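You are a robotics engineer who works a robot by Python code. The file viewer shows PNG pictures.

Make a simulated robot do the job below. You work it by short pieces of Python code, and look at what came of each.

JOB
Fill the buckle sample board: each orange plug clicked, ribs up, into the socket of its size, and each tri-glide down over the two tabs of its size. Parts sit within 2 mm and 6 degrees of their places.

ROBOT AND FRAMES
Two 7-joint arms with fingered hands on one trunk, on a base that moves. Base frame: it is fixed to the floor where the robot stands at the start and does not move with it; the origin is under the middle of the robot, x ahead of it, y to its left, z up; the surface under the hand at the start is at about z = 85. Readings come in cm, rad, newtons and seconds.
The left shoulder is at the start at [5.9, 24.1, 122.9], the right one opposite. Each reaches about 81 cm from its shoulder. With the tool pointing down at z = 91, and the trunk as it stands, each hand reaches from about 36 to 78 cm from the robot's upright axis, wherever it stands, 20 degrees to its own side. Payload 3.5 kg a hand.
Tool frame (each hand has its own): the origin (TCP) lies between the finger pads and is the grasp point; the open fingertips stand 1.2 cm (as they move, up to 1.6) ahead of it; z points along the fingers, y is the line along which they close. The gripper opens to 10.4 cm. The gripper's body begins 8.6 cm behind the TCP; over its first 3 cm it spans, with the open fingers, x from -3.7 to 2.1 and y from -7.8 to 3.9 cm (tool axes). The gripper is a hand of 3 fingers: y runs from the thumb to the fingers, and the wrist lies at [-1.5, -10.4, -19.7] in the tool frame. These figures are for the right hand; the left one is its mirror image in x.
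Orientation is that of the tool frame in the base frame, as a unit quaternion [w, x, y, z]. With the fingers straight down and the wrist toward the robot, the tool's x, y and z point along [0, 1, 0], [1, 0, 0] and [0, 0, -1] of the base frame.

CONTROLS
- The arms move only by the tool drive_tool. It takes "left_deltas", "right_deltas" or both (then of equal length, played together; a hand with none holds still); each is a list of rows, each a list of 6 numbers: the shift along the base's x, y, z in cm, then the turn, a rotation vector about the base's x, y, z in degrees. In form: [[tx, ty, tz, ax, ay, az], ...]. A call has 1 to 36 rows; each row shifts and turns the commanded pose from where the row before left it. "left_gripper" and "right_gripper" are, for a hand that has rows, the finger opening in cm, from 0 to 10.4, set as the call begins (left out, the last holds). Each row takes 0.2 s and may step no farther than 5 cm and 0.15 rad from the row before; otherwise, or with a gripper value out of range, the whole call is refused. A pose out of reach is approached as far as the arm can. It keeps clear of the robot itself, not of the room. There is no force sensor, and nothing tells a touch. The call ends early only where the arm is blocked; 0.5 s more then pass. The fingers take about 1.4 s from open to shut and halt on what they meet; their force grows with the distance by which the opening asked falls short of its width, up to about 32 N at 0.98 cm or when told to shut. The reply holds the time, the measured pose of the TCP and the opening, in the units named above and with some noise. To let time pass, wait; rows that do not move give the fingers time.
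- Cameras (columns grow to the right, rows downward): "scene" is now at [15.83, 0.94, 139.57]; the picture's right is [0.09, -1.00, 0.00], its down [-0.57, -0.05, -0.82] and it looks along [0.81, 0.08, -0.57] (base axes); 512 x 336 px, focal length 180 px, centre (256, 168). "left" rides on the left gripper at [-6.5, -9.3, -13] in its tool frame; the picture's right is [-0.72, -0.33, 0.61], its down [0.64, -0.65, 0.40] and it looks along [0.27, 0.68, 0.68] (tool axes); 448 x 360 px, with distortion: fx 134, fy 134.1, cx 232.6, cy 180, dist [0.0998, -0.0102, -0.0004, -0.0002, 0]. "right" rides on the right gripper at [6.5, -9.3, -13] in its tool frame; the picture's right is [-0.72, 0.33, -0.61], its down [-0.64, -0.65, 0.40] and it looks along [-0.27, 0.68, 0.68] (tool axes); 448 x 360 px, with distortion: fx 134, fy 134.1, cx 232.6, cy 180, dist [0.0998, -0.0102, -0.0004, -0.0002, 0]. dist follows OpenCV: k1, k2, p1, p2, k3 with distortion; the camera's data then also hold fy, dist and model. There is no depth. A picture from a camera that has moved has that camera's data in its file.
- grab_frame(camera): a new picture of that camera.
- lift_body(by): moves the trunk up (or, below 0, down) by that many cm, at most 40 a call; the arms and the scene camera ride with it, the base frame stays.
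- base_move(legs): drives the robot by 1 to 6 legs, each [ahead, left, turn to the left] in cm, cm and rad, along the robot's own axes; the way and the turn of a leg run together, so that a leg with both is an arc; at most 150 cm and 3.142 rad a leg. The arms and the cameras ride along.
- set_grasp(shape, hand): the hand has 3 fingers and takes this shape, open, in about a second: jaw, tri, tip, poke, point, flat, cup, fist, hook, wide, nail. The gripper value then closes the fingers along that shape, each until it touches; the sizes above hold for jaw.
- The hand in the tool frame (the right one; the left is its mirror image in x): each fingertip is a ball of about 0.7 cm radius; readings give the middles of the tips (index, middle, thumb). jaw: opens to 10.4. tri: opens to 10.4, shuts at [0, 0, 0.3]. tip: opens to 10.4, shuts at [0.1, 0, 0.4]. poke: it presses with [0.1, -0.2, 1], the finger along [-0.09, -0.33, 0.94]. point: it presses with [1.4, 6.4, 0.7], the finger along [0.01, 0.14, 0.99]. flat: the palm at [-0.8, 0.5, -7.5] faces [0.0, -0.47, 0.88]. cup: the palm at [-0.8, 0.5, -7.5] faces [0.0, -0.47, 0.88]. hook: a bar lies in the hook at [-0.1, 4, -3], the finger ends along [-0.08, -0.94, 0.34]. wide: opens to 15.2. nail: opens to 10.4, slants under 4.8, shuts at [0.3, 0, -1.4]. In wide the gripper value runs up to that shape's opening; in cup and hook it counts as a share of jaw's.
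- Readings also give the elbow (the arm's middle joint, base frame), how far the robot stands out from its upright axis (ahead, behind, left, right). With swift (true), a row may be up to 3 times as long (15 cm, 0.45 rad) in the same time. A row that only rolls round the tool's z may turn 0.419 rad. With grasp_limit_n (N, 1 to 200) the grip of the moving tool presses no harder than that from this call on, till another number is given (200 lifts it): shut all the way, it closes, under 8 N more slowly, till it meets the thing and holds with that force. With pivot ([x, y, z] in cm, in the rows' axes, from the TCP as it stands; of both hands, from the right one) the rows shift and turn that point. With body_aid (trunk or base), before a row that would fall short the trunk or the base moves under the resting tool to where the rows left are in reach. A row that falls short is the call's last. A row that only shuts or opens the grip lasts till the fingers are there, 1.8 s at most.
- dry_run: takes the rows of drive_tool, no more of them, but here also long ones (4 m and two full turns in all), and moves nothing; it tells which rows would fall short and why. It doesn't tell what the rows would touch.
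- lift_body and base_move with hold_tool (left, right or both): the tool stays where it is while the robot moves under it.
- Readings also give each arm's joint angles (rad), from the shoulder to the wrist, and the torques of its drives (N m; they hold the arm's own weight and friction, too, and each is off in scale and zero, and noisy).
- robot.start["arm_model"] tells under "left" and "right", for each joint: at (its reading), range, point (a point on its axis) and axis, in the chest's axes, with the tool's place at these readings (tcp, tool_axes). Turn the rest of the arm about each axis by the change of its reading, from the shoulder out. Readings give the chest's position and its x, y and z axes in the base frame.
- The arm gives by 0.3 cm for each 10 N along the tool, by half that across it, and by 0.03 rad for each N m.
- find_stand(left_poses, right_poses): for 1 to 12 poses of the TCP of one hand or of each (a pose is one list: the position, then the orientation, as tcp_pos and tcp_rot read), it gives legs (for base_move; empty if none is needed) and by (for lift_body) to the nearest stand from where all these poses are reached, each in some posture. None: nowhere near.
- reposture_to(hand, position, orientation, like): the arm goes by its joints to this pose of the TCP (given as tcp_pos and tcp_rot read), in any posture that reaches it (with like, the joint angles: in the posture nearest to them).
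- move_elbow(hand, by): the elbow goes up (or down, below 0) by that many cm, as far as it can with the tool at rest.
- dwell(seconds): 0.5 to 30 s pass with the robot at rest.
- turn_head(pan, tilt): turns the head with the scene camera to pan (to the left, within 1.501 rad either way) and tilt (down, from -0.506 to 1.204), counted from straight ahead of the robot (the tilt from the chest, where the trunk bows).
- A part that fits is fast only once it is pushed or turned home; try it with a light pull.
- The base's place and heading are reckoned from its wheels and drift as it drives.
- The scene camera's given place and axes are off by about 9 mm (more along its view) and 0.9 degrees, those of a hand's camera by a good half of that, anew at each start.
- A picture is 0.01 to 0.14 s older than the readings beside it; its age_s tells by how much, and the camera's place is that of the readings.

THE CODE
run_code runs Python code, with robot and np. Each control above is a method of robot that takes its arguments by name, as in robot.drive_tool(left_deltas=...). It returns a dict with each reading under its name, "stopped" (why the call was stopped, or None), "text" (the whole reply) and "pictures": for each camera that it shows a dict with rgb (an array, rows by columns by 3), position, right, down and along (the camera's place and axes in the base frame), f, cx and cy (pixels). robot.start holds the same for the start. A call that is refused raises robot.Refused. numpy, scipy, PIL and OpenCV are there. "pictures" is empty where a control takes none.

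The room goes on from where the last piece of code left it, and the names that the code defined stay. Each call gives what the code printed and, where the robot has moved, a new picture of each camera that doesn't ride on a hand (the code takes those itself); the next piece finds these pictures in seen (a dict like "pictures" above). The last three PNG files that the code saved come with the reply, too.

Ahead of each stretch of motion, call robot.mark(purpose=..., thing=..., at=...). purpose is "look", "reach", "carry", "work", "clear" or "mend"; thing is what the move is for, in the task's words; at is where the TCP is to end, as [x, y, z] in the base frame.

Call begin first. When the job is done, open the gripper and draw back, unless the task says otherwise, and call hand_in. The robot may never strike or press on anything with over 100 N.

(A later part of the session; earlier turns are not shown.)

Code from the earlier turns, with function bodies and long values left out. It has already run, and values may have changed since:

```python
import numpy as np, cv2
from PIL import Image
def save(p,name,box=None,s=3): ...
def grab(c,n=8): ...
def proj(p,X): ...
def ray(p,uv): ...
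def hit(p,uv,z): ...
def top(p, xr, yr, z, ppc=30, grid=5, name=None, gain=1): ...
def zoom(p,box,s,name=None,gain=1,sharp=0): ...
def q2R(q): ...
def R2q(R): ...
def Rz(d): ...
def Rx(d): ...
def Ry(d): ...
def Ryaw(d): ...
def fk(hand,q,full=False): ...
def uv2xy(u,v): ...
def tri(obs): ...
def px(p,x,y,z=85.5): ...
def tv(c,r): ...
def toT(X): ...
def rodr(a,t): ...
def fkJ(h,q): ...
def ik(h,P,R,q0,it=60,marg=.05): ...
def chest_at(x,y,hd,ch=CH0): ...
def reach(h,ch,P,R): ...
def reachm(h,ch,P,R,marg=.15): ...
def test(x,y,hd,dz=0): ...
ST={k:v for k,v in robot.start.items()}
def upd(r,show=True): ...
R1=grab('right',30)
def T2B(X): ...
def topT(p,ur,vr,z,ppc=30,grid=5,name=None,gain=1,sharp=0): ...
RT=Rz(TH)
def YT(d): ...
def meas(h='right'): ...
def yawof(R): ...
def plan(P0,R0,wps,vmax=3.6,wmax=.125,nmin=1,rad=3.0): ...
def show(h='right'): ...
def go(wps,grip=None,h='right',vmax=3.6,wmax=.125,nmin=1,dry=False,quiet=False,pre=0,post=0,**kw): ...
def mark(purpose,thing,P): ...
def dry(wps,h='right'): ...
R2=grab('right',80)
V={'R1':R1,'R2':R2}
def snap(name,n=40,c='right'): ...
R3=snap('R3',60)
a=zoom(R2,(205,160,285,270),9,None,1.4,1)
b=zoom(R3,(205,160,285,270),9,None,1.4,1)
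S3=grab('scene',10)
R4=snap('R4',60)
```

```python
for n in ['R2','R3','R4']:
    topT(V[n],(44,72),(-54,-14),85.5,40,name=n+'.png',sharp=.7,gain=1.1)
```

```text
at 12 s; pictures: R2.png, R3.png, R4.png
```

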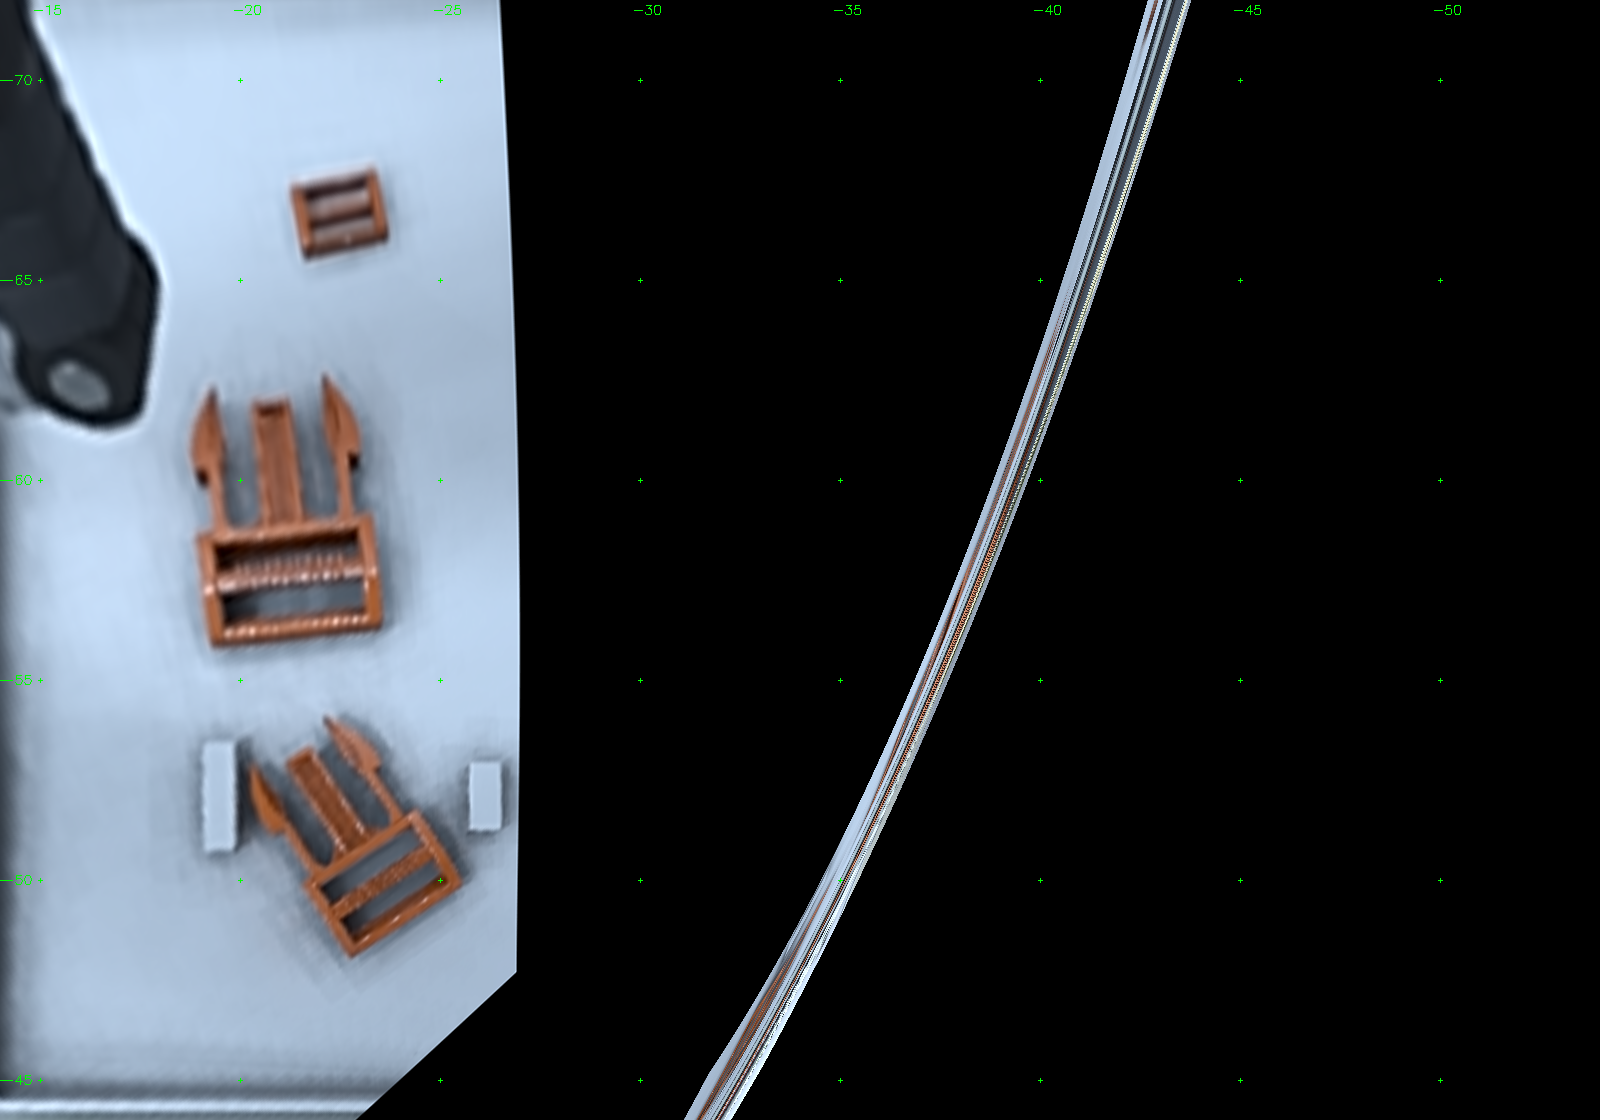

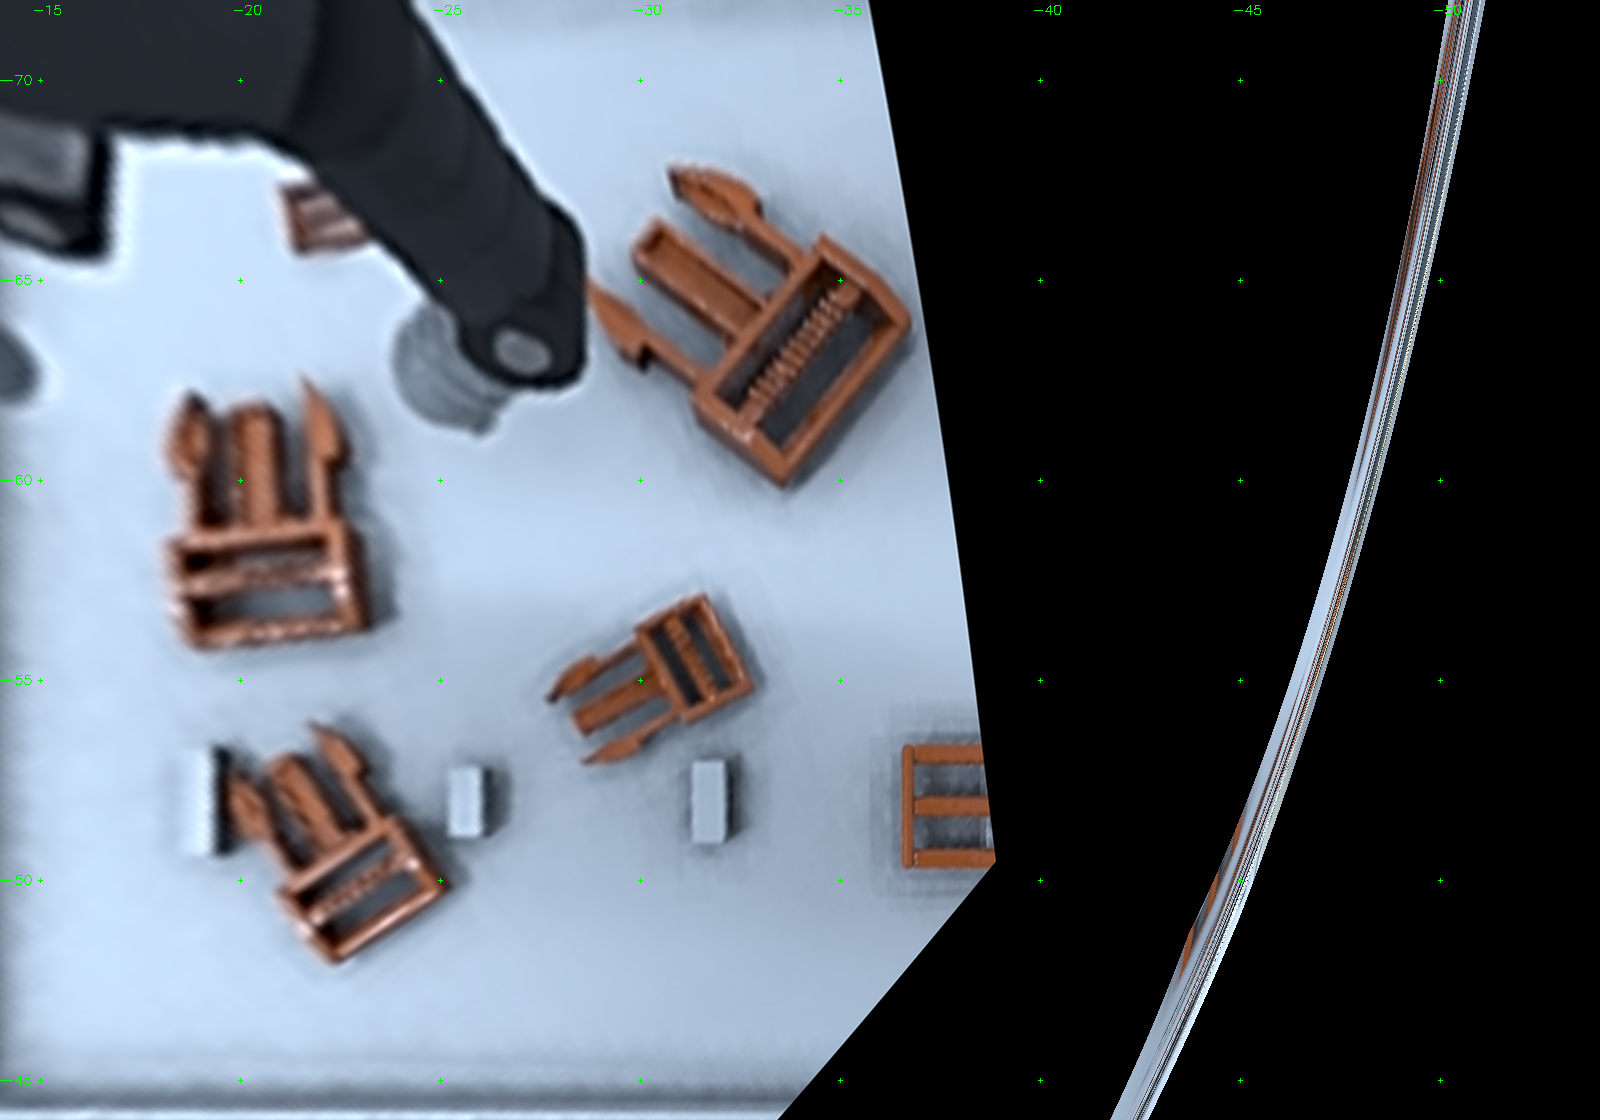

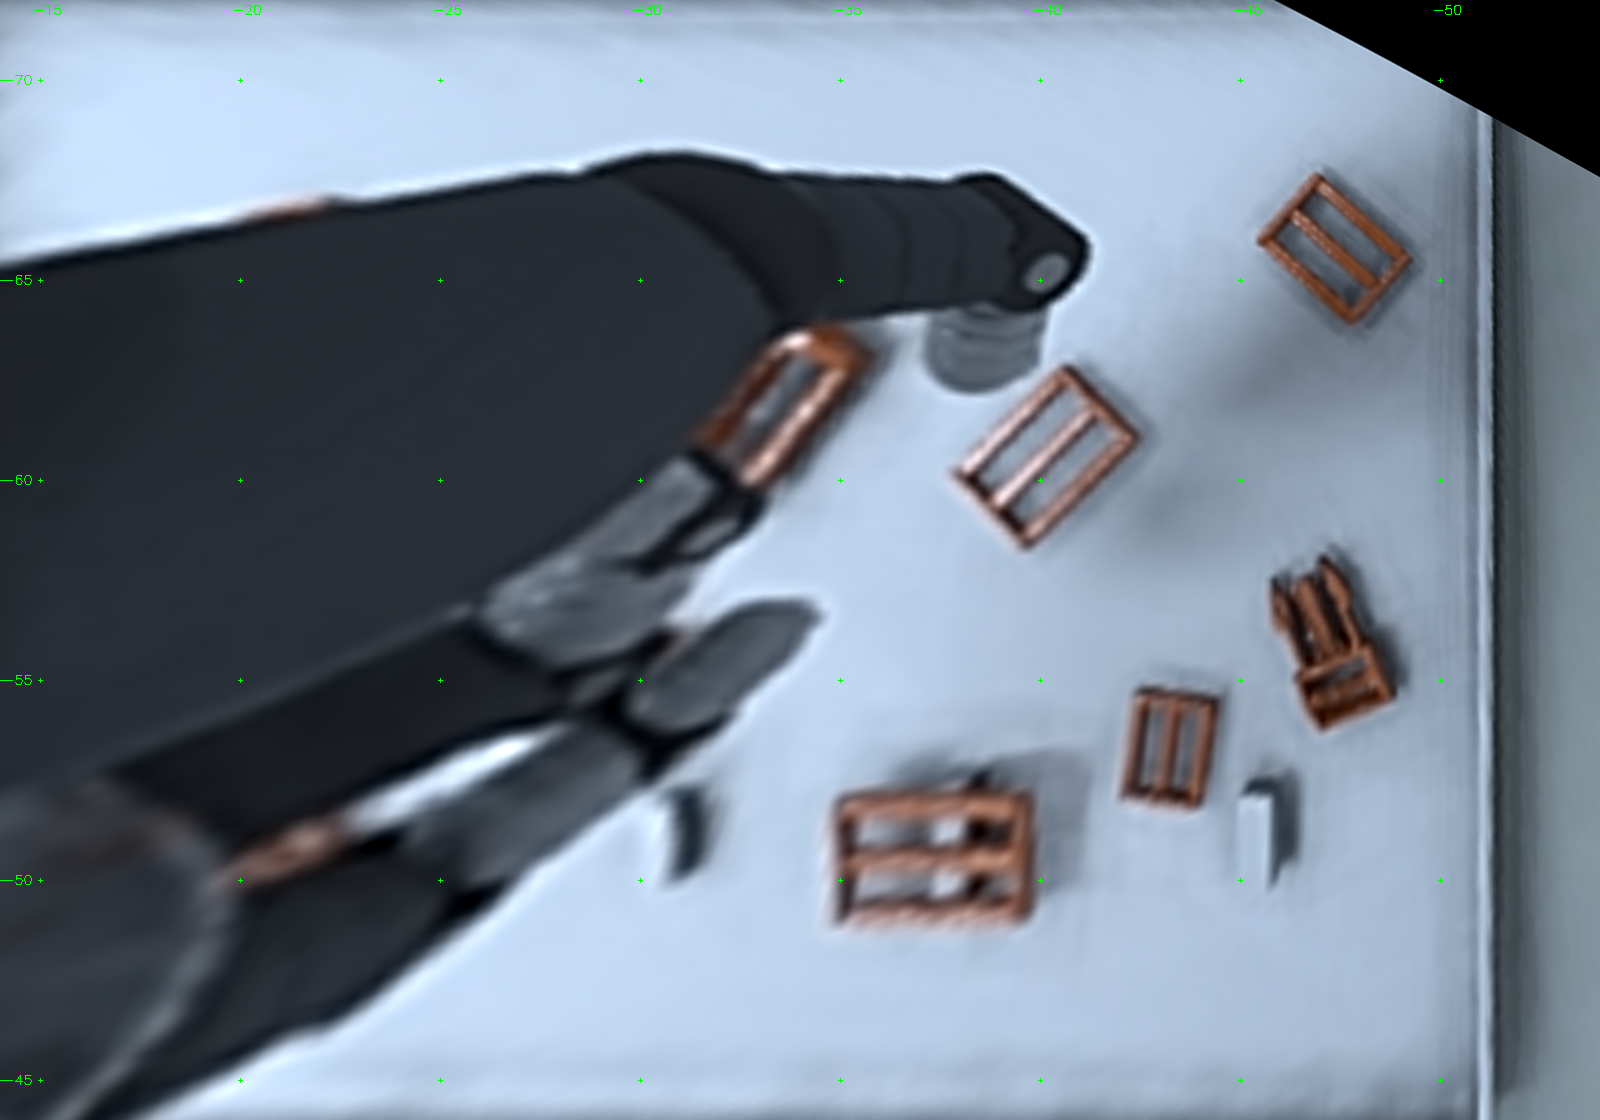

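```python
zoom(R4,(130,240,195,300),18,'a.png',1.4,1)
zoom(R4,(140,135,245,235),13,'b.png',1.4,1)
zoom(R3,(0,295,105,360),14,'c.png',1.3,1)
import os; print(os.cpu_count())
try:
    import numba; print('numba')
except Exception as e: print(e)
import shutil; print(shutil.which('gcc'),shutil.which('cc'))
```

```text
2
No module named 'numba'
None None
at 12 s; pictures: a.png, b.png, c.png
```

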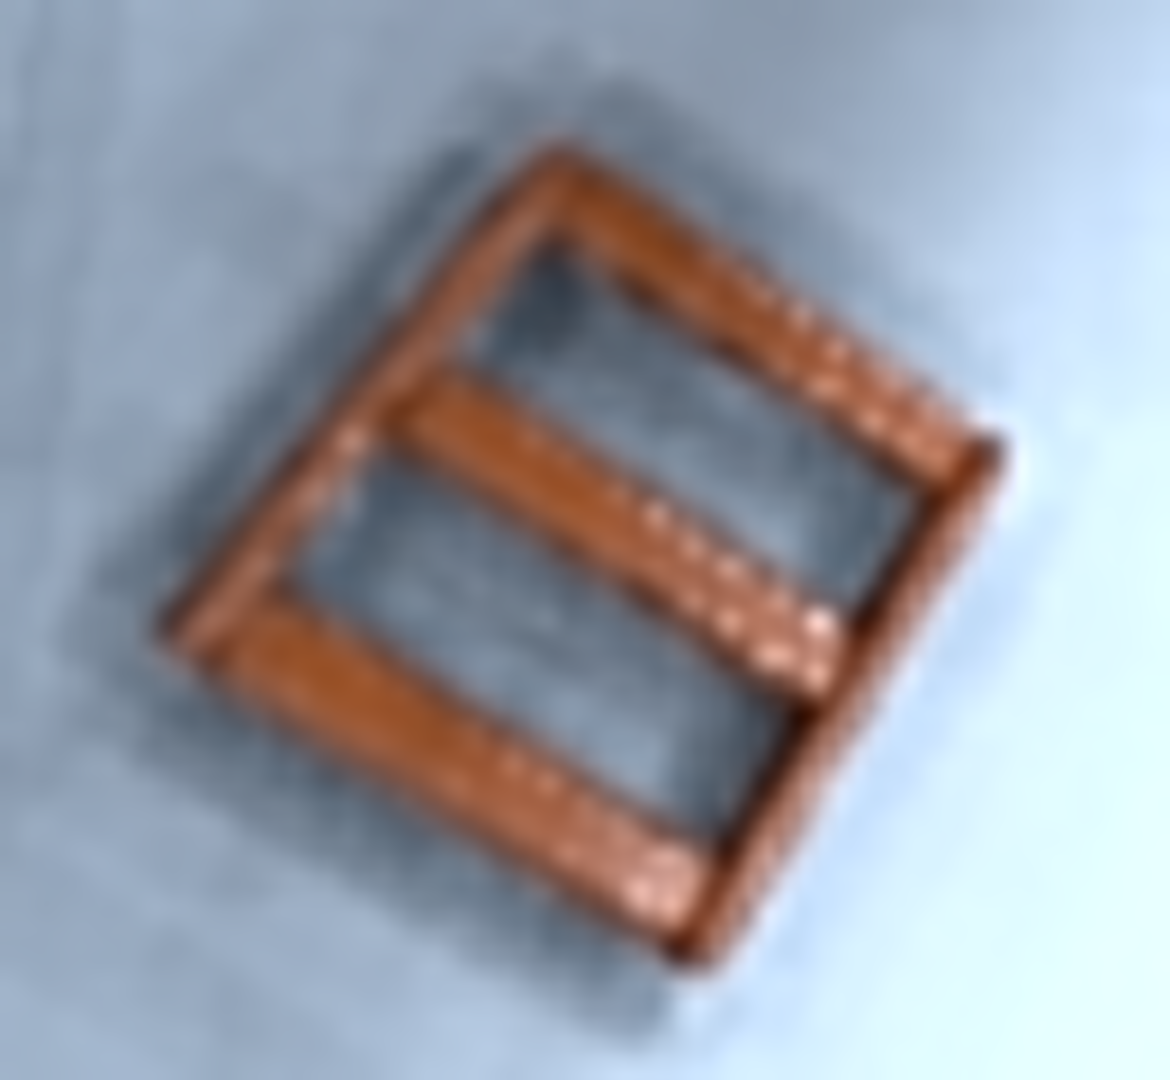

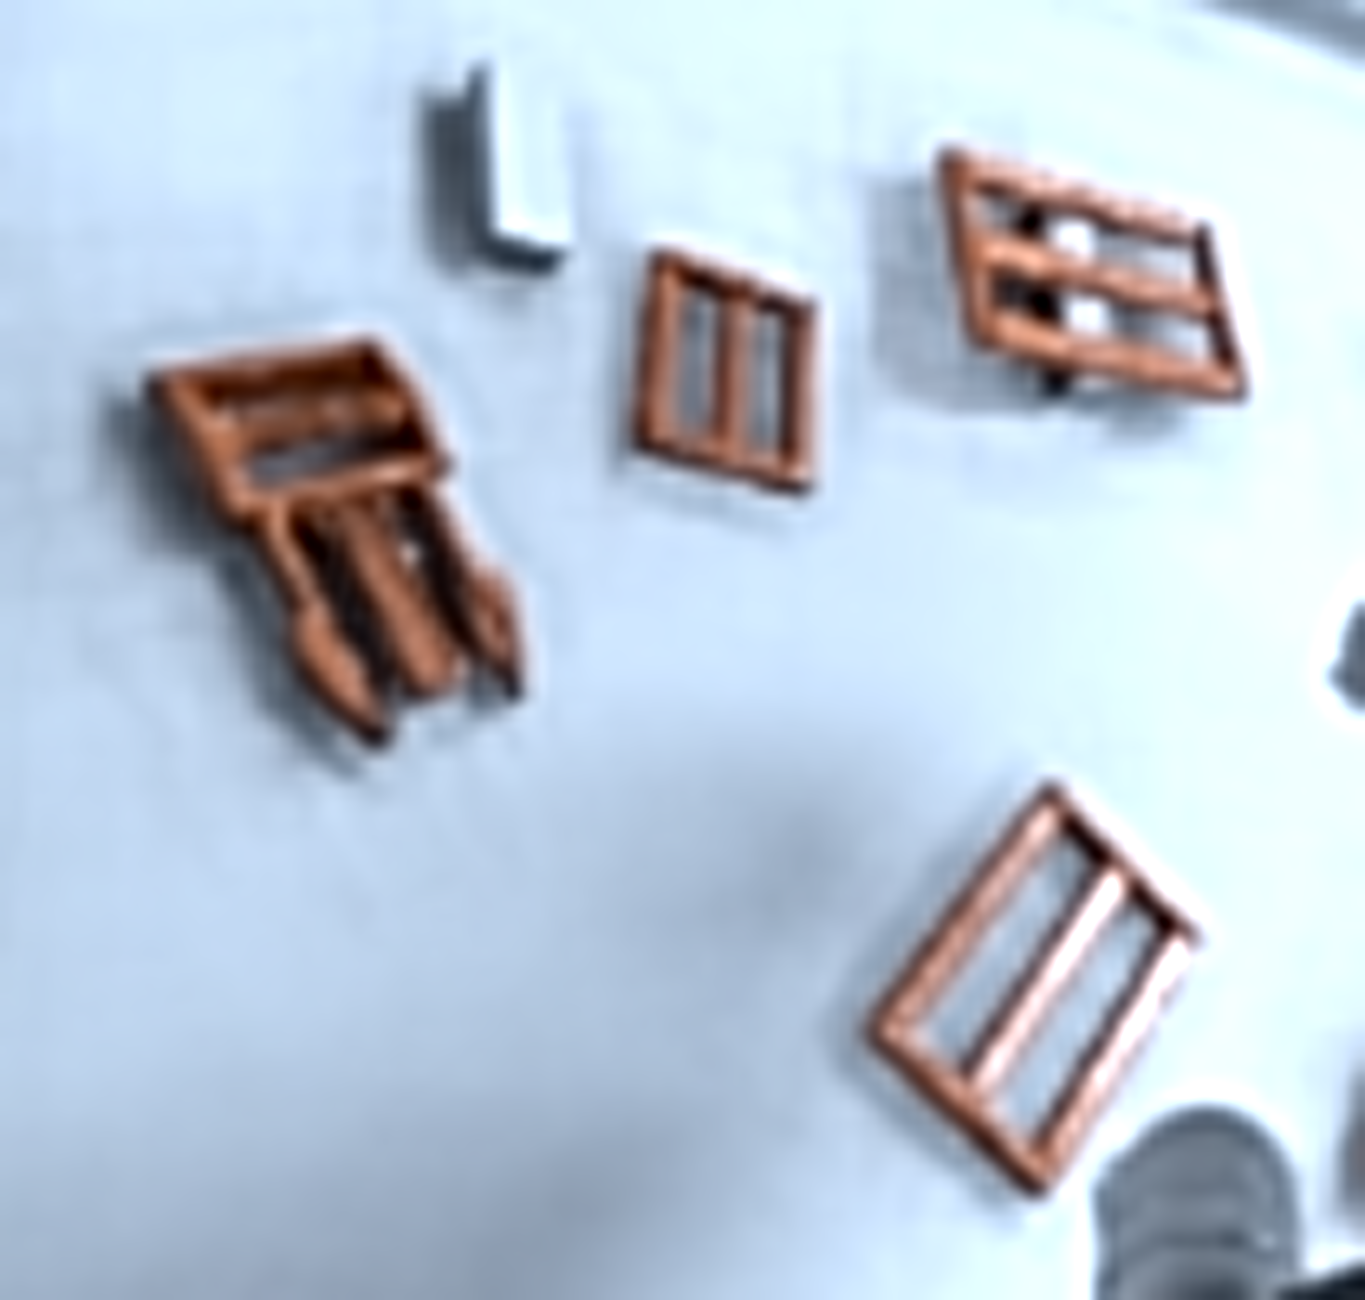

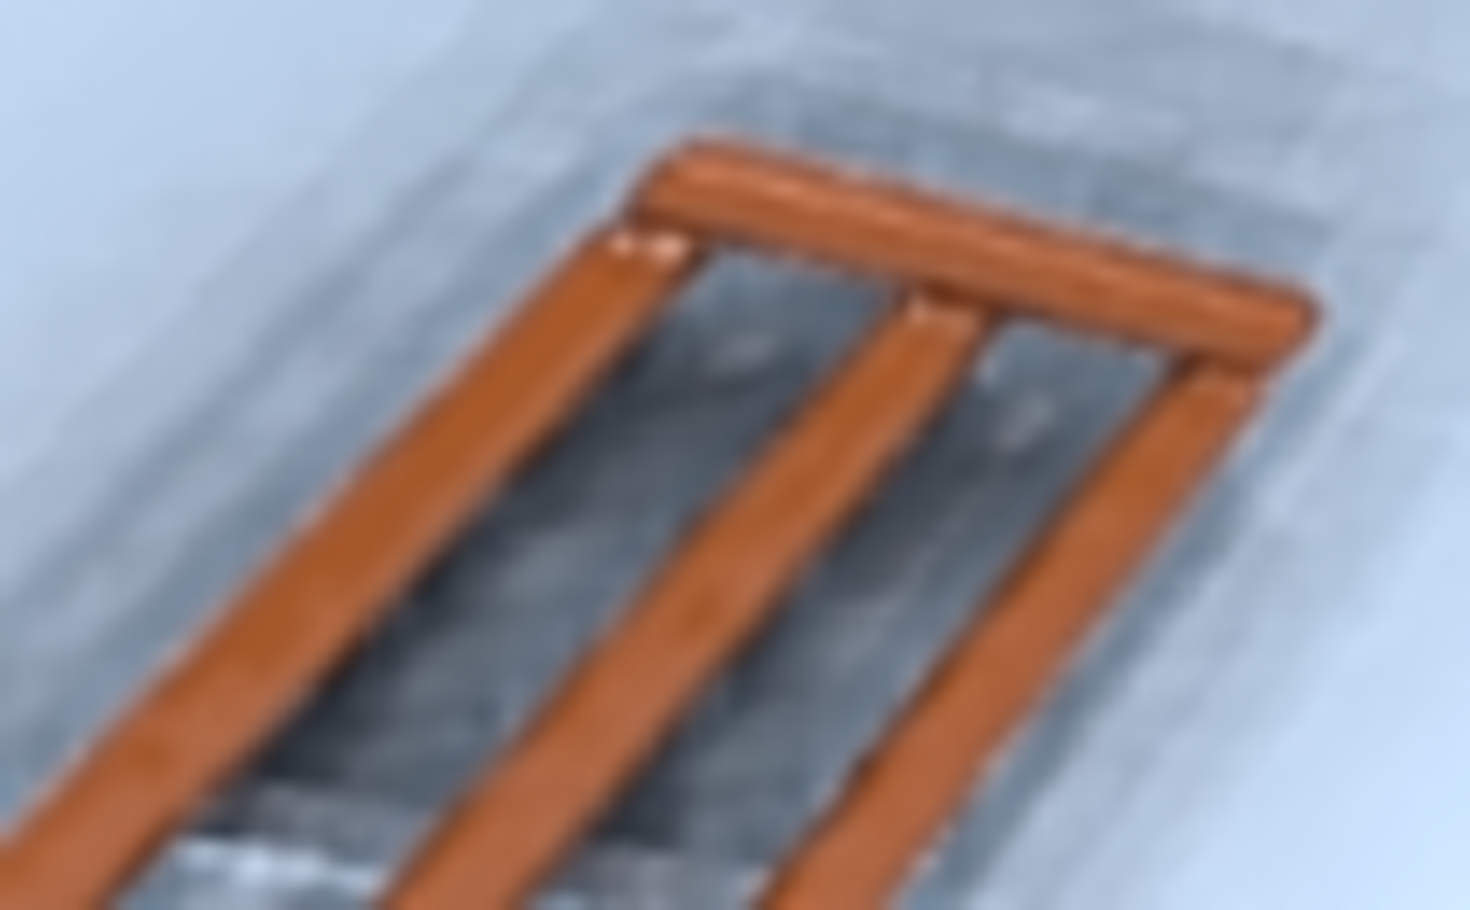

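```python
import time, copy
from scipy.spatial import ConvexHull
CAL={'right':np.zeros(9),'left':np.zeros(9),'scene':np.zeros(9)}   # dt(3, cam frame), dr(3, deg), dcx,dcy,df
def camT(p,cal=None,dv=None):
    cal=CAL[p['cam']] if cal is None else cal
    R=RT.T@np.array([p['right'],p['down'],p['along']]).T
    U,_,Vt=np.linalg.svd(R);R=U@Vt
    c=np.array(cal,float).copy()
    dv=p.get('dv') if dv is None else dv
    if dv is not None: c[:6]+=dv
    P=toT(p['position'])+R@c[:3]; a=np.radians(c[3:6]);n=np.linalg.norm(a)
    if n>0: R=R@rodr(a/n,n)
    q=dict(position=P,right=R[:,0],down=R[:,1],along=R[:,2],f=p['f']+c[8],fy=p.get('fy',p['f'])+c[8],cx=p['cx']+c[6],cy=p['cy']+c[7],img=p['img'])
    if 'dist' in p: q['dist']=p['dist']
    return q
def topC(p,ur,vr,z,ppc=40,grid=5,name=None,gain=1.1,sharp=.7):
    q=camT(p); q['img']=p['img']+sharp*(p['img']-cv2.GaussianBlur(p['img'],(0,0),1.2))
    return top(q,ur,vr,z,ppc,grid,name,gain)
def prism(poly,z0,z1,tag,top=None):
    poly=np.array(poly,float)
    a=np.sum(poly[:,0]*np.roll(poly[:,1],-1)-poly[:,1]*np.roll(poly[:,0],-1))
    top=poly if top is None else np.array(top,float)
    n=len(poly); z0=np.ones(n)*z0; z1=np.ones(n)*z1
    if a<0: poly=poly[::-1];top=top[::-1];z0=z0[::-1];z1=z1[::-1]
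    Vx=np.vstack([np.c_[poly,z0],np.c_[top,z1]])
    F=[list(range(n,2*n)),list(range(n))[::-1]]+[[i,(i+1)%n,n+(i+1)%n,n+i] for i in range(n)]
    return (Vx,F,tag)
def box(x0,x1,y0,y1,z0,z1,tag):
    x0,x1=min(x0,x1),max(x0,x1);y0,y1=min(y0,y1),max(y0,y1)
    return prism([(x0,y0),(x1,y0),(x1,y1),(x0,y1)],z0,z1,tag)
def poseR(o): return Rz(o.get('yaw',0))@Ry(o.get('pitch',0))@Rx(o.get('roll',0))
def m_tri(o):
    L,W,s,b,c,t,tb=[o[k] for k in ('L','W','s','b','c','t','tb')];h=L/2-s
    return [box(-W/2,W/2,h,L/2,-t/2,t/2,'r'),box(-W/2,W/2,-h,-L/2,-t/2,t/2,'r'),
            box(-c/2,c/2,-h,h,-tb/2,tb/2,'b'),box(W/2-b,W/2,-h,h,-tb/2,tb/2,'b'),box(-W/2+b,-W/2,-h,h,-tb/2,tb/2,'b')]
def m_box(o): return [box(-o['W']/2,o['W']/2,-o['L']/2,o['L']/2,-o['h'],0,'r')]
def m_ped(o):
    L,W,h,tl,tw,th,sp=[o[k] for k in('L','W','h','tl','tw','th','sp')]
    return [box(-W/2,W/2,-L/2,L/2,-h,0,'p')]+[box(s*sp/2-tw/2,s*sp/2+tw/2,-tl/2,tl/2,0,th,'t') for s in(1,-1)]
MOD={'tri':m_tri,'box':m_box,'ped':m_ped}
def drawlist(o,cam):
    S=MOD[o['m']](o); R=poseR(o); C=R.T@(cam['position']-np.array([o['u'],o['v'],o['z']]))
    n=len(S);lo=np.array([s[0].min(0) for s in S]);hi=np.array([s[0].max(0) for s in S])
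    front=np.zeros((n,n),bool);e=.012
    for i in range(n):
        for j in range(i+1,n):
            v=[]
            for k in range(3):
                if lo[i,k]>=hi[j,k]-e:
                    v.append(1 if C[k]>lo[i,k] else(-1 if C[k]<hi[j,k] else 0))
                elif lo[j,k]>=hi[i,k]-e:
                    v.append(-1 if C[k]>lo[j,k] else(1 if C[k]<hi[i,k] else 0))
            if not v: v=[1 if hi[i,2]>hi[j,2] else -1]
            if all(x==1 for x in v): front[i,j]=True
            if all(x==-1 for x in v): front[j,i]=True
    order=[];left=list(range(n))
    while left:
        cnt=[front[i,left].sum() for i in left]; i=left.pop(int(np.argmin(cnt)));order.append(i)
    dl=[];cls={}
    for i in order:
        Vx,F,tag=S[i]
        for fi,f in enumerate(F):
            P=Vx[f];N=np.cross(P,np.roll(P,-1,0)).sum(0);N/=np.linalg.norm(N)+1e-12
            if N@(C-P.mean(0))<=0: continue
            k=int(np.argmax(np.abs(N)));key=(tag,k,int(np.sign(N[k])))
            dl.append((i,fi,cls.setdefault(key,len(cls)+1)))
    return dl,cls
SS=6
def render(o,cam,roi,dl,ncls,sig):
    S=MOD[o['m']](o);R=poseR(o);T=np.array([o['u'],o['v'],o['z']])
    x0,y0,x1,y1=roi;im=np.zeros(((y1-y0)*SS,(x1-x0)*SS),np.uint8)
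    off=np.cumsum([0]+[len(s[0]) for s in S]);VV=np.vstack([s[0] for s in S])@R.T+T
    faces=[np.array(S[i][1][fi])+off[i] for i,fi,c in dl]
    A=np.concatenate(faces);B=np.concatenate([np.roll(f,-1) for f in faces])
    t=np.array([0,1/3,2/3])[None,:,None]
    uv=proj(cam,VV[A][:,None]*(1-t)+VV[B][:,None]*t).reshape(-1,2)
    uv=np.round(np.clip((uv-[x0,y0]+.5)*SS-.5,-2e4,2e4)*16).astype(np.int32);k=0
    for f,(i,fi,c) in zip(faces,dl):
        cv2.fillPoly(im,[uv[k:k+3*len(f)]],c,cv2.LINE_8,4);k+=3*len(f)
    out=[]
    for c in range(1,ncls+1):
        m=cv2.resize((im==c).astype(np.float32),(x1-x0,y1-y0),interpolation=cv2.INTER_AREA)
        out.append(cv2.GaussianBlur(m,(0,0),sig,borderType=cv2.BORDER_REPLICATE))
    return np.array(out)
SIG={'right':.8,'left':.7,'scene':.4}
class Pair:
    def __init__(s,vn,on,pad=3,w=1,mask=None): s.vn,s.on,s.pad,s.w,s.um=vn,on,pad,w,mask
    def setup(s,o,cam):
        p=V[s.vn];H,W=p['img'].shape[:2]
        S=MOD[o['m']](o);VV=np.vstack([x[0] for x in S])@poseR(o).T+[o['u'],o['v'],o['z']]
        uv=proj(cam,VV);pad=s.pad+2
        s.roi=(max(int(uv[:,0].min())-pad,0),max(int(uv[:,1].min())-pad,0),min(int(uv[:,0].max())+pad+2,W),min(int(uv[:,1].max())+pad+2,H))
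        s.dl,cls=drawlist(o,cam);s.nc=len(cls);s.sig=SIG[p['cam']];s.cls=cls
        x0,y0,x1,y1=s.roi;I=p['img'][y0:y1,x0:x1]
        M=render(o,cam,s.roi,s.dl,s.nc,s.sig);sil=M.sum(0)
        reg=cv2.dilate((sil>.3).astype(np.uint8),cv2.getStructuringElement(cv2.MORPH_ELLIPSE,(2*s.pad+1,)*2))>0
        if 'mask' in p: reg&=~p['mask'][y0:y1,x0:x1]
        if s.um is not None: reg&=~s.um[y0:y1,x0:x1]
        s.reg=reg;s.I=I
        if o.get('orange',True):
            bg=reg&(sil<.03); k=np.median(I[bg][:,0]/np.maximum(I[bg][:,2],1)) if bg.sum()>5 else .8; k=min(k,1)
            s.D=np.stack([(I[...,0]-k*I[...,2])[reg],o.get('lw',.25)*I[...,2][reg]],1)
        else: s.D=I.mean(2)[reg][:,None]*.8
        yy,xx=np.mgrid[:y1-y0,:x1-x0];s.xx=(xx[reg]/(x1-x0)-.5);s.yy=(yy[reg]/(y1-y0)-.5)
        s.W=np.ones(len(s.D));s.ao=cv2.GaussianBlur(sil,(0,0),2.5)[reg]
        r=s.res(o,cam,False);s.W=1/np.sqrt(1+(np.linalg.norm(r,axis=1)/12)**2)
    def design(s,o,cam):
        M=render(o,cam,s.roi,s.dl,s.nc,s.sig)[:,s.reg].T;sil=M.sum(1);b=1-sil
        return np.c_[M,b,b*s.xx,b*s.yy,b*s.ao,sil*s.xx,sil*s.yy]
    def res(s,o,cam,flat=True):
        A=s.design(o,cam)*s.W[:,None];D=s.D*s.W[:,None]
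        G=A.T@A+np.eye(A.shape[1])*1e-2; n=s.nc
        G[:n,:n]+=.3*(np.eye(n)-1/n)
        c=np.linalg.solve(G,A.T@D);r=A@c-D
        return r.ravel()*s.w/25 if flat else r
    def vis(s,o,cam,z=8):
        x0,y0,x1,y1=s.roi
        im=np.clip(cv2.resize((s.I+.7*(s.I-cv2.GaussianBlur(s.I,(0,0),1.2)))*1.25,None,fx=z,fy=z,interpolation=cv2.INTER_CUBIC),0,255).astype(np.uint8)
        A=s.design(o,cam);c=np.linalg.solve(A.T@A+1e-2*np.eye(A.shape[1]),A.T@s.I[s.reg]);J=np.zeros_like(s.I);J[s.reg]=A@c
        J=np.clip(cv2.resize(J*1.25,None,fx=z,fy=z,interpolation=cv2.INTER_CUBIC),0,255).astype(np.uint8)
        S=MOD[o['m']](o);R=poseR(o);T=np.array([o['u'],o['v'],o['z']]);im2=im.copy()
        for i,fi,c in s.dl:
            P=S[i][0][S[i][1][fi]]@R.T+T;t=np.linspace(0,1,4,endpoint=False)[None,:,None]
            uv=proj(cam,P[:,None]*(1-t)+np.roll(P,-1,0)[:,None]*t).reshape(-1,2)
            cv2.polylines(im2,[np.round(((uv-[x0,y0]+.5)*z-.5)*16).astype(np.int32)],True,(0,255,0),1,cv2.LINE_AA,4)
        return np.hstack([im,im2,J])
OBJ={}
def stepof(k): return 1.0 if k in('yaw','pitch','roll') else .03
def fit(pairs,free,cal=None,views=False,it=8,prior=None,verbose=True,calprior=None,vs=(.03,.06)):
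    # free: {obj:[params]}; cal: camera name whose mount is free; prior {(obj,param):(mean,sd)}
    idx={};n=0
    for on,ks in free.items():
        for k in ks: idx[(on,k)]=n;n+=1
    if cal: c0=n;n+=9
    vidx={}
    if views:
        for pr in pairs:
            if pr.vn not in vidx and (views is True or pr.vn in views): vidx[pr.vn]=n;n+=6;V[pr.vn].setdefault('dv',np.zeros(6))
    cst=np.array([.03]*3+[.1]*3+[.25,.25,.25])
    for k in range(it):
        H=np.zeros((n,n));g=np.zeros(n);tot=0
        for pr in pairs:
            o=OBJ[pr.on];p=V[pr.vn];cam=camT(p);pr.setup(o,cam);r=pr.res(o,cam);pr.rms=25*np.sqrt(np.mean(r**2))/pr.w;tot+=r@r
            cols=[];ii=[]
            for kk in free.get(pr.on,[]):
                h=stepof(kk);a=dict(o);b=dict(o);a[kk]+=h;b[kk]-=h
                cols.append((pr.res(a,cam)-pr.res(b,cam))/(2*h));ii.append(idx[(pr.on,kk)])
            usec=cal==p['cam']
            if usec or pr.vn in vidx:
                for j in range(9 if usec else 6):
                    d=np.zeros(9);d[j]=cst[j];J=(pr.res(o,camT(p,CAL[p['cam']]+d))-pr.res(o,camT(p,CAL[p['cam']]-d)))/(2*cst[j])
                    if usec: cols.append(J);ii.append(c0+j)
                    if pr.vn in vidx and j<6: cols.append(J);ii.append(vidx[pr.vn]+j)
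            if cols:
                J=np.array(cols).T;H[np.ix_(ii,ii)]+=J.T@J;g[ii]+=J.T@r
        for key,(m,sd) in (prior or {}).items():
            if key in idx: i=idx[key];H[i,i]+=1/sd**2;g[i]+=(OBJ[key[0]][key[1]]-m)/sd**2
        if cal:
            cm,sd=calprior if calprior else (np.zeros(9),np.array([.4]*3+[.5]*3+[.5,.5,.3]))
            H[c0:c0+9,c0:c0+9]+=np.diag(1/sd**2);g[c0:c0+9]+=(CAL[cal]-cm)/sd**2
        for vn,i in vidx.items():
            sd=np.array([vs[0]]*3+[vs[1]]*3);H[i:i+6,i:i+6]+=np.diag(1/sd**2);g[i:i+6]+=V[vn]['dv']/sd**2
        Dm=np.zeros(n)
        for (on,kk),i in idx.items(): Dm[i]=1/(stepof(kk)*5)**2
        dx=-np.linalg.solve(H+np.diag(Dm)+1e-9*np.eye(n),g)
        for (on,kk),i in idx.items(): OBJ[on][kk]+=float(np.clip(dx[i],-6*stepof(kk),6*stepof(kk)))
        if cal: CAL[cal]=CAL[cal]+dx[c0:c0+9]
        for vn,i in vidx.items(): V[vn]['dv']=V[vn]['dv']+dx[i:i+6]
    sd=np.sqrt(np.diag(np.linalg.inv(H+1e-6*np.eye(n))))
    if verbose:
        for on,ks in free.items(): print(on,' '.join('%s=%.2f(%.2f)'%(k,OBJ[on][k],sd[idx[(on,k)]]) for k in ks))
        if cal: print('cal',np.round(CAL[cal],3),np.round(sd[c0:c0+9],2))
        for vn in vidx: print(vn,np.round(V[vn]['dv'],2),end='; ')
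        print('cost %.0f'%tot,'rms',[(p.vn,p.on,round(float(p.rms),1)) for p in pairs] if len(pairs)<14 else '')
    return tot
def sheet(pairs,name,z=None,W=1700):
    ims=[]
    for pr in pairs:
        o=OBJ[pr.on];cam=camT(V[pr.vn]);pr.setup(o,cam)
        zz=z or int(max(2,min(14,280/max(pr.roi[2]-pr.roi[0],pr.roi[3]-pr.roi[1]))))
        im=np.ascontiguousarray(pr.vis(o,cam,zz));cv2.putText(im,pr.vn+' '+pr.on,(2,12),0,.45,(255,255,0),1);ims.append(im)
    rows=[[]];w=0
    for im in ims:
        if w+im.shape[1]>W and rows[-1]: rows.append([]);w=0
        rows[-1].append(im);w+=im.shape[1]+6
    W=max(sum(i.shape[1]+6 for i in r) for r in rows)
    out=np.zeros((sum(max(i.shape[0] for i in r)+4 for r in rows),W,3),np.uint8);y=0
    for r in rows:
        x=0
        for im in r: out[y:y+im.shape[0],x:x+im.shape[1]]=im;x+=im.shape[1]+6
        y+=max(i.shape[0] for i in r)+4
    Image.fromarray(out).save(name)
def mk_tri(u,v,z,yaw,L,W,s=.27,b=.36,t=.36): return dict(m='tri',u=u,v=v,z=z,yaw=yaw,pitch=0,roll=0,L=L,W=W,s=s,b=b,c=b,t=t,tb=t*.6)
OBJ['t25']=mk_tri(65.8,-47.35,85.5,-40,3.15,2.25)
OBJ['t32']=mk_tri(60.6,-40.15,85.5,47,3.9,2.6)
OBJ['t20']=mk_tri(53.3,-43.25,85.5,83,2.65,1.95,.22,.3,.3)
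OBJ['t15']=mk_tri(66.65,-22.5,85.5,11,2.05,1.7,.2,.28,.28)
t0=time.time()
prs=[Pair('R4','t25'),Pair('R4','t32'),Pair('R4','t20'),Pair('R2','t15')]
fit(prs,{k:['u','v','yaw','L','W','s','b','c','t','tb'] for k in('t25','t32','t20','t15')})
print(time.time()-t0);sheet(prs,'a.png')
```

```text
t25 u=65.77(0.02) v=-47.36(0.02) yaw=-41.84(0.31) L=3.14(0.03) W=2.27(0.03) s=0.18(0.04) b=0.32(0.02) c=0.33(0.03) t=0.34(0.14) tb=0.16(0.08)
t32 u=60.58(0.04) v=-40.16(0.04) yaw=44.80(0.86) L=3.88(0.06) W=2.66(0.06) s=0.23(0.07) b=0.38(0.06) c=0.35(0.08) t=0.33(0.11) tb=0.17(0.07)
t20 u=53.24(0.07) v=-43.23(0.05) yaw=81.22(1.69) L=2.56(0.14) W=1.98(0.09) s=0.20(0.14) b=0.27(0.13) c=0.27(0.13) t=0.20(0.14) tb=0.11(0.11)
t15 u=66.64(0.04) v=-22.49(0.03) yaw=11.81(1.56) L=2.12(0.08) W=1.54(0.08) s=0.25(0.07) b=0.19(0.07) c=0.32(0.14) t=0.24(0.11) tb=0.14(0.06)
cost 76 rms [('R4', 't25', 3.0), ('R4', 't32', 2.7), ('R4', 't20', 2.4), ('R2', 't15', 2.0)]
1.1803491115570068
at 12 s; pictures: a.png
```

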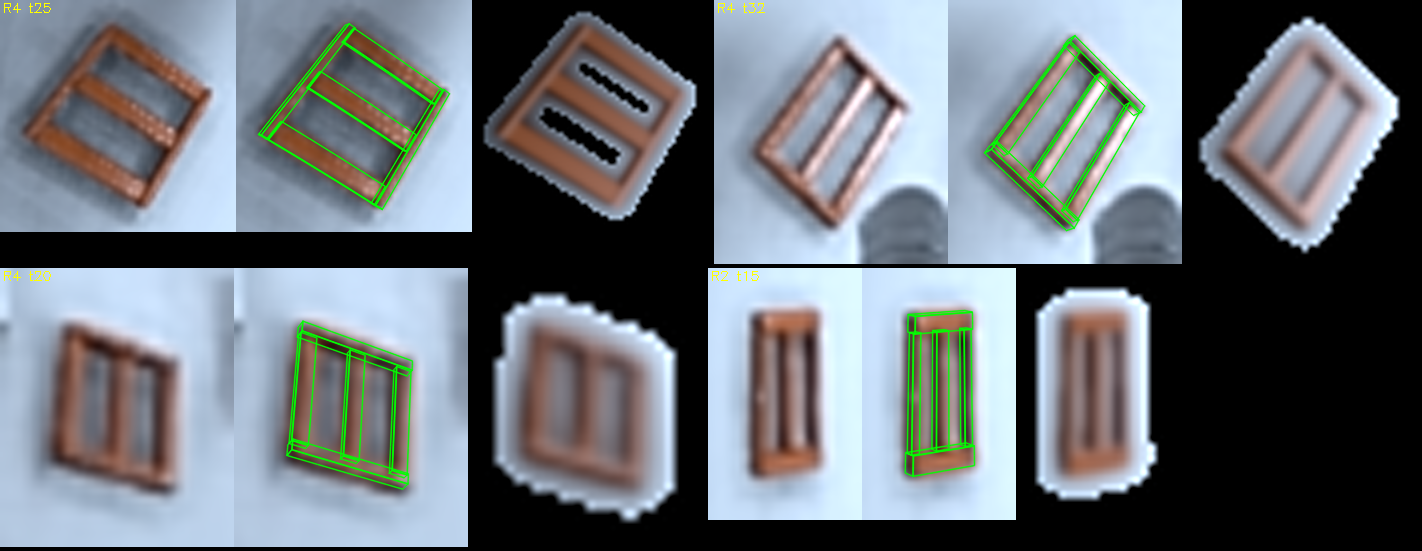

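```python
def m_plug(o):
    W,Lf,T,s,fw,xm,bm,be,Lp,xs,ys,ws,tp,yo,yt,wc,Lc,tc=[o[k] for k in 'W Lf T s fw xm bm be Lp xs ys ws tp yo yt wc Lc tc'.split()]
    h=W/2-s;S=[]
    for g in(1,-1):
        S.append(box(-Lf,0,g*h,g*W/2,-T/2,T/2,'f'))
        S.append(box(0,xs,g*(ys-ws/2),g*(ys+ws/2),-tp/2,tp/2,'p'))
        xm2=xs+.45*(Lp-xs);yi=ys-ws/2
        S.append(prism([(xs,g*yi),(xm2,g*(yi-.08)),(xm2,g*(yo-.08)),(xs,g*yo)],-tp/2,tp/2,'p'))
        zz=np.array([tp/2,tp*.2,tp*.2,tp/2])
        S.append(prism([(xm2,g*(yi-.08)),(Lp,g*(yt-.04)),(Lp,g*(yt+.04)),(xm2,g*(yo-.08))],-zz,zz,'q'))
    S.append(box(-fw,0,-h,h,-T/2,T/2,'f'))
    S.append(box(-xm-bm/2,-xm+bm/2,-h,h,o['zm']-.35*T,o['zm'],'m'))
    S.append(prism([(-Lf+be*.6,-h),(-Lf+be*1.4,-h),(-Lf+be*1.4,h),(-Lf+be*.6,h)],-T*.25,T*.45,'e',top=[(-Lf,-h),(-Lf+be,-h),(-Lf+be,h),(-Lf,h)]))
    S.append(box(0,Lc,-wc/2,wc/2,-tc/2,tc/2,'c'))
    return S
def m_sock(o):
    W,T,x1,x2,x3,Wn,w=[o[k] for k in 'W T x1 x2 x3 Wn w'.split()];S=[]
    for z0,z1,tg in((T/2-w,T/2,'u'),(-T/2,-T/2+w,'l')):
        S+=[box(0,x1,-W/2,W/2,z0,z1,tg),box(x1,x2,-Wn/2,Wn/2,z0,z1,tg+'2'),prism([(x2,-Wn/2),(x3,-W/2),(x3,W/2),(x2,Wn/2)],z0,z1,tg+'3')]
    S+=[box(0,x1,g*W/2,g*(W/2-w),-T/2+w,T/2-w,'w') for g in(1,-1)]
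    return S
MOD['plug']=m_plug;MOD['sock']=m_sock
def mk_plug(u,v,z,yaw,W,Lf,T,Lp):
    return dict(m='plug',u=u,v=v,z=z,yaw=yaw,pitch=0,roll=0,W=W,Lf=Lf,T=T,s=.085*W,fw=.11*Lf,xm=.42*Lf,bm=.2*Lf,be=.15*Lf,Lp=Lp,xs=.45*Lp,ys=.375*W,ws=.07*W,tp=.6*T,yo=.485*W,yt=.335*W,wc=.21*W,Lc=.88*Lp,tc=.6*T,zm=.35*T)
OBJ['p32']=mk_plug(58.75,-21.15,85.7,6,4.15,2.6,1.0,3.55)
OBJ['p25']=mk_plug(50.75,-23.0,85.6,33,3.25,2.1,.85,3.15)
OBJ['p20']=mk_plug(55.15,-30.55,85.6,116,2.6,1.9,.75,2.9)
OBJ['p38']=mk_plug(64.0,-33.05,85.8,51,4.9,3.0,1.1,3.9)
OBJ['p15']=mk_plug(55.5,-47.3,85.6,22,1.95,1.6,.7,2.4)
for n in V: V[n]['mask']=np.zeros(V[n]['img'].shape[:2],bool)
def handmask(p,thr=62,dil=2,extra=()):
    g=cv2.GaussianBlur(p['img'],(0,0),.8);d=((g.max(2)<thr)&(g[...,0]<g[...,2]+4)).astype(np.uint8);d[:, :200]=0;d[:140]=0
    d=cv2.morphologyEx(d,cv2.MORPH_OPEN,np.ones((5,5),np.uint8))
    n,lab=cv2.connectedComponents(d);m=(lab==lab[215,290]).astype(np.uint8) if lab[215,290] else d
    m=cv2.dilate(m,cv2.getStructuringElement(cv2.MORPH_ELLIPSE,(2*dil+1,)*2))
    for (x,y,r) in extra: cv2.circle(m,(int(round(x)),int(round(y))),int(round(r)),1,-1)
    return m>0
for n in('R2','R3','R4'): V[n]['mask']=handmask(V[n])
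PK='W Lf T s fw xm bm be Lp xs ys ws tp yo yt wc Lc tc'.split()
prs=[Pair('R2','p32'),Pair('R2','p25'),Pair('R3','p20'),Pair('R3','p38'),Pair('R4','p15')]
fit(prs,{p.on:['u','v','yaw'] for p in prs},it=5)
fit(prs,{p.on:['u','v','yaw']+PK for p in prs},it=5,prior={(p.on,k):(OBJ[p.on][k],.1) for p in prs for k in PK})
sheet(prs,'a.png')
```

```text
p32 u=58.57(0.01) v=-21.16(0.01) yaw=6.47(0.17)
p25 u=50.74(0.00) v=-22.98(0.00) yaw=33.34(0.16)
p20 u=55.04(0.01) v=-30.59(0.01) yaw=118.39(0.39)
p38 u=63.81(0.01) v=-33.10(0.01) yaw=51.54(0.20)
p15 u=55.56(0.02) v=-47.33(0.02) yaw=20.52(0.82)
cost 1019 rms [('R2', 'p32', 4.8), ('R2', 'p25', 4.9), ('R3', 'p20', 4.2), ('R3', 'p38', 6.0), ('R4', 'p15', 3.9)]
p32 u=58.54(0.02) v=-21.15(0.01) yaw=6.32(0.18) W=4.21(0.02) Lf=2.59(0.03) T=1.06(0.04) s=0.37(0.03) fw=0.31(0.03) xm=1.12(0.03) bm=0.54(0.04) be=0.34(0.03) Lp=3.59(0.06) xs=1.64(0.05) ys=1.56(0.02) ws=0.27(0.04) tp=0.62(0.07) yo=2.05(0.02) yt=1.42(0.03) wc=0.97(0.03) Lc=3.05(0.05) tc=0.57(0.09)
p25 u=50.80(0.01) v=-22.94(0.01) yaw=33.32(0.16) W=3.29(0.02) Lf=2.16(0.01) T=0.78(0.05) s=0.26(0.02) fw=0.29(0.02) xm=1.04(0.01) bm=0.36(0.01) be=0.29(0.02) Lp=3.16(0.04) xs=1.44(0.04) ys=1.21(0.01) ws=0.22(0.02) tp=0.49(0.06) yo=1.63(0.02) yt=1.11(0.03) wc=0.70(0.03) Lc=2.71(0.03) tc=0.51(0.10)
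p20 u=54.99(0.02) v=-30.57(0.02) yaw=118.54(0.39) W=2.58(0.03) Lf=1.92(0.03) T=0.78(0.06) s=0.19(0.03) fw=0.26(0.05) xm=0.89(0.03) bm=0.37(0.04) be=0.30(0.03) Lp=2.84(0.07) xs=1.28(0.05) ys=0.96(0.01) ws=0.14(0.04) tp=0.44(0.06) yo=1.30(0.03) yt=0.89(0.05) wc=0.52(0.05) Lc=2.40(0.05) tc=0.44(0.08)
p38 u=63.60(0.01) v=-33.00(0.01) yaw=51.86(0.19) W=4.95(0.03) Lf=2.98(0.02) T=0.96(0.05) s=0.29(0.03) fw=0.34(0.03) xm=1.30(0.03) bm=0.59(0.03) be=0.50(0.02) Lp=3.94(0.06) xs=1.83(0.05) ys=1.88(0.01) ws=0.15(0.04) tp=0.64(0.06) yo=2.36(0.03) yt=1.70(0.04) wc=0.90(0.04) Lc=3.37(0.04) tc=0.62(0.08)
p15 u=55.60(0.04) v=-47.36(0.02) yaw=21.80(0.92) W=1.87(0.05) Lf=1.59(0.06) T=0.69(0.07) s=0.11(0.05) fw=0.12(0.06) xm=0.75(0.06) bm=0.35(0.08) be=0.23(0.06) Lp=2.34(0.07) xs=1.13(0.07) ys=0.73(0.03) ws=0.13(0.06) tp=0.39(0.08) yo=0.96(0.04) yt=0.66(0.05) wc=0.41(0.07) Lc=2.10(0.08) tc=0.40(0.08)
cost 674 rms [('R2', 'p32', 4.1), ('R2', 'p25', 4.2), ('R3', 'p20', 3.5), ('R3', 'p38', 4.6), ('R4', 'p15', 3.4)]
at 12 s; pictures: a.png
```

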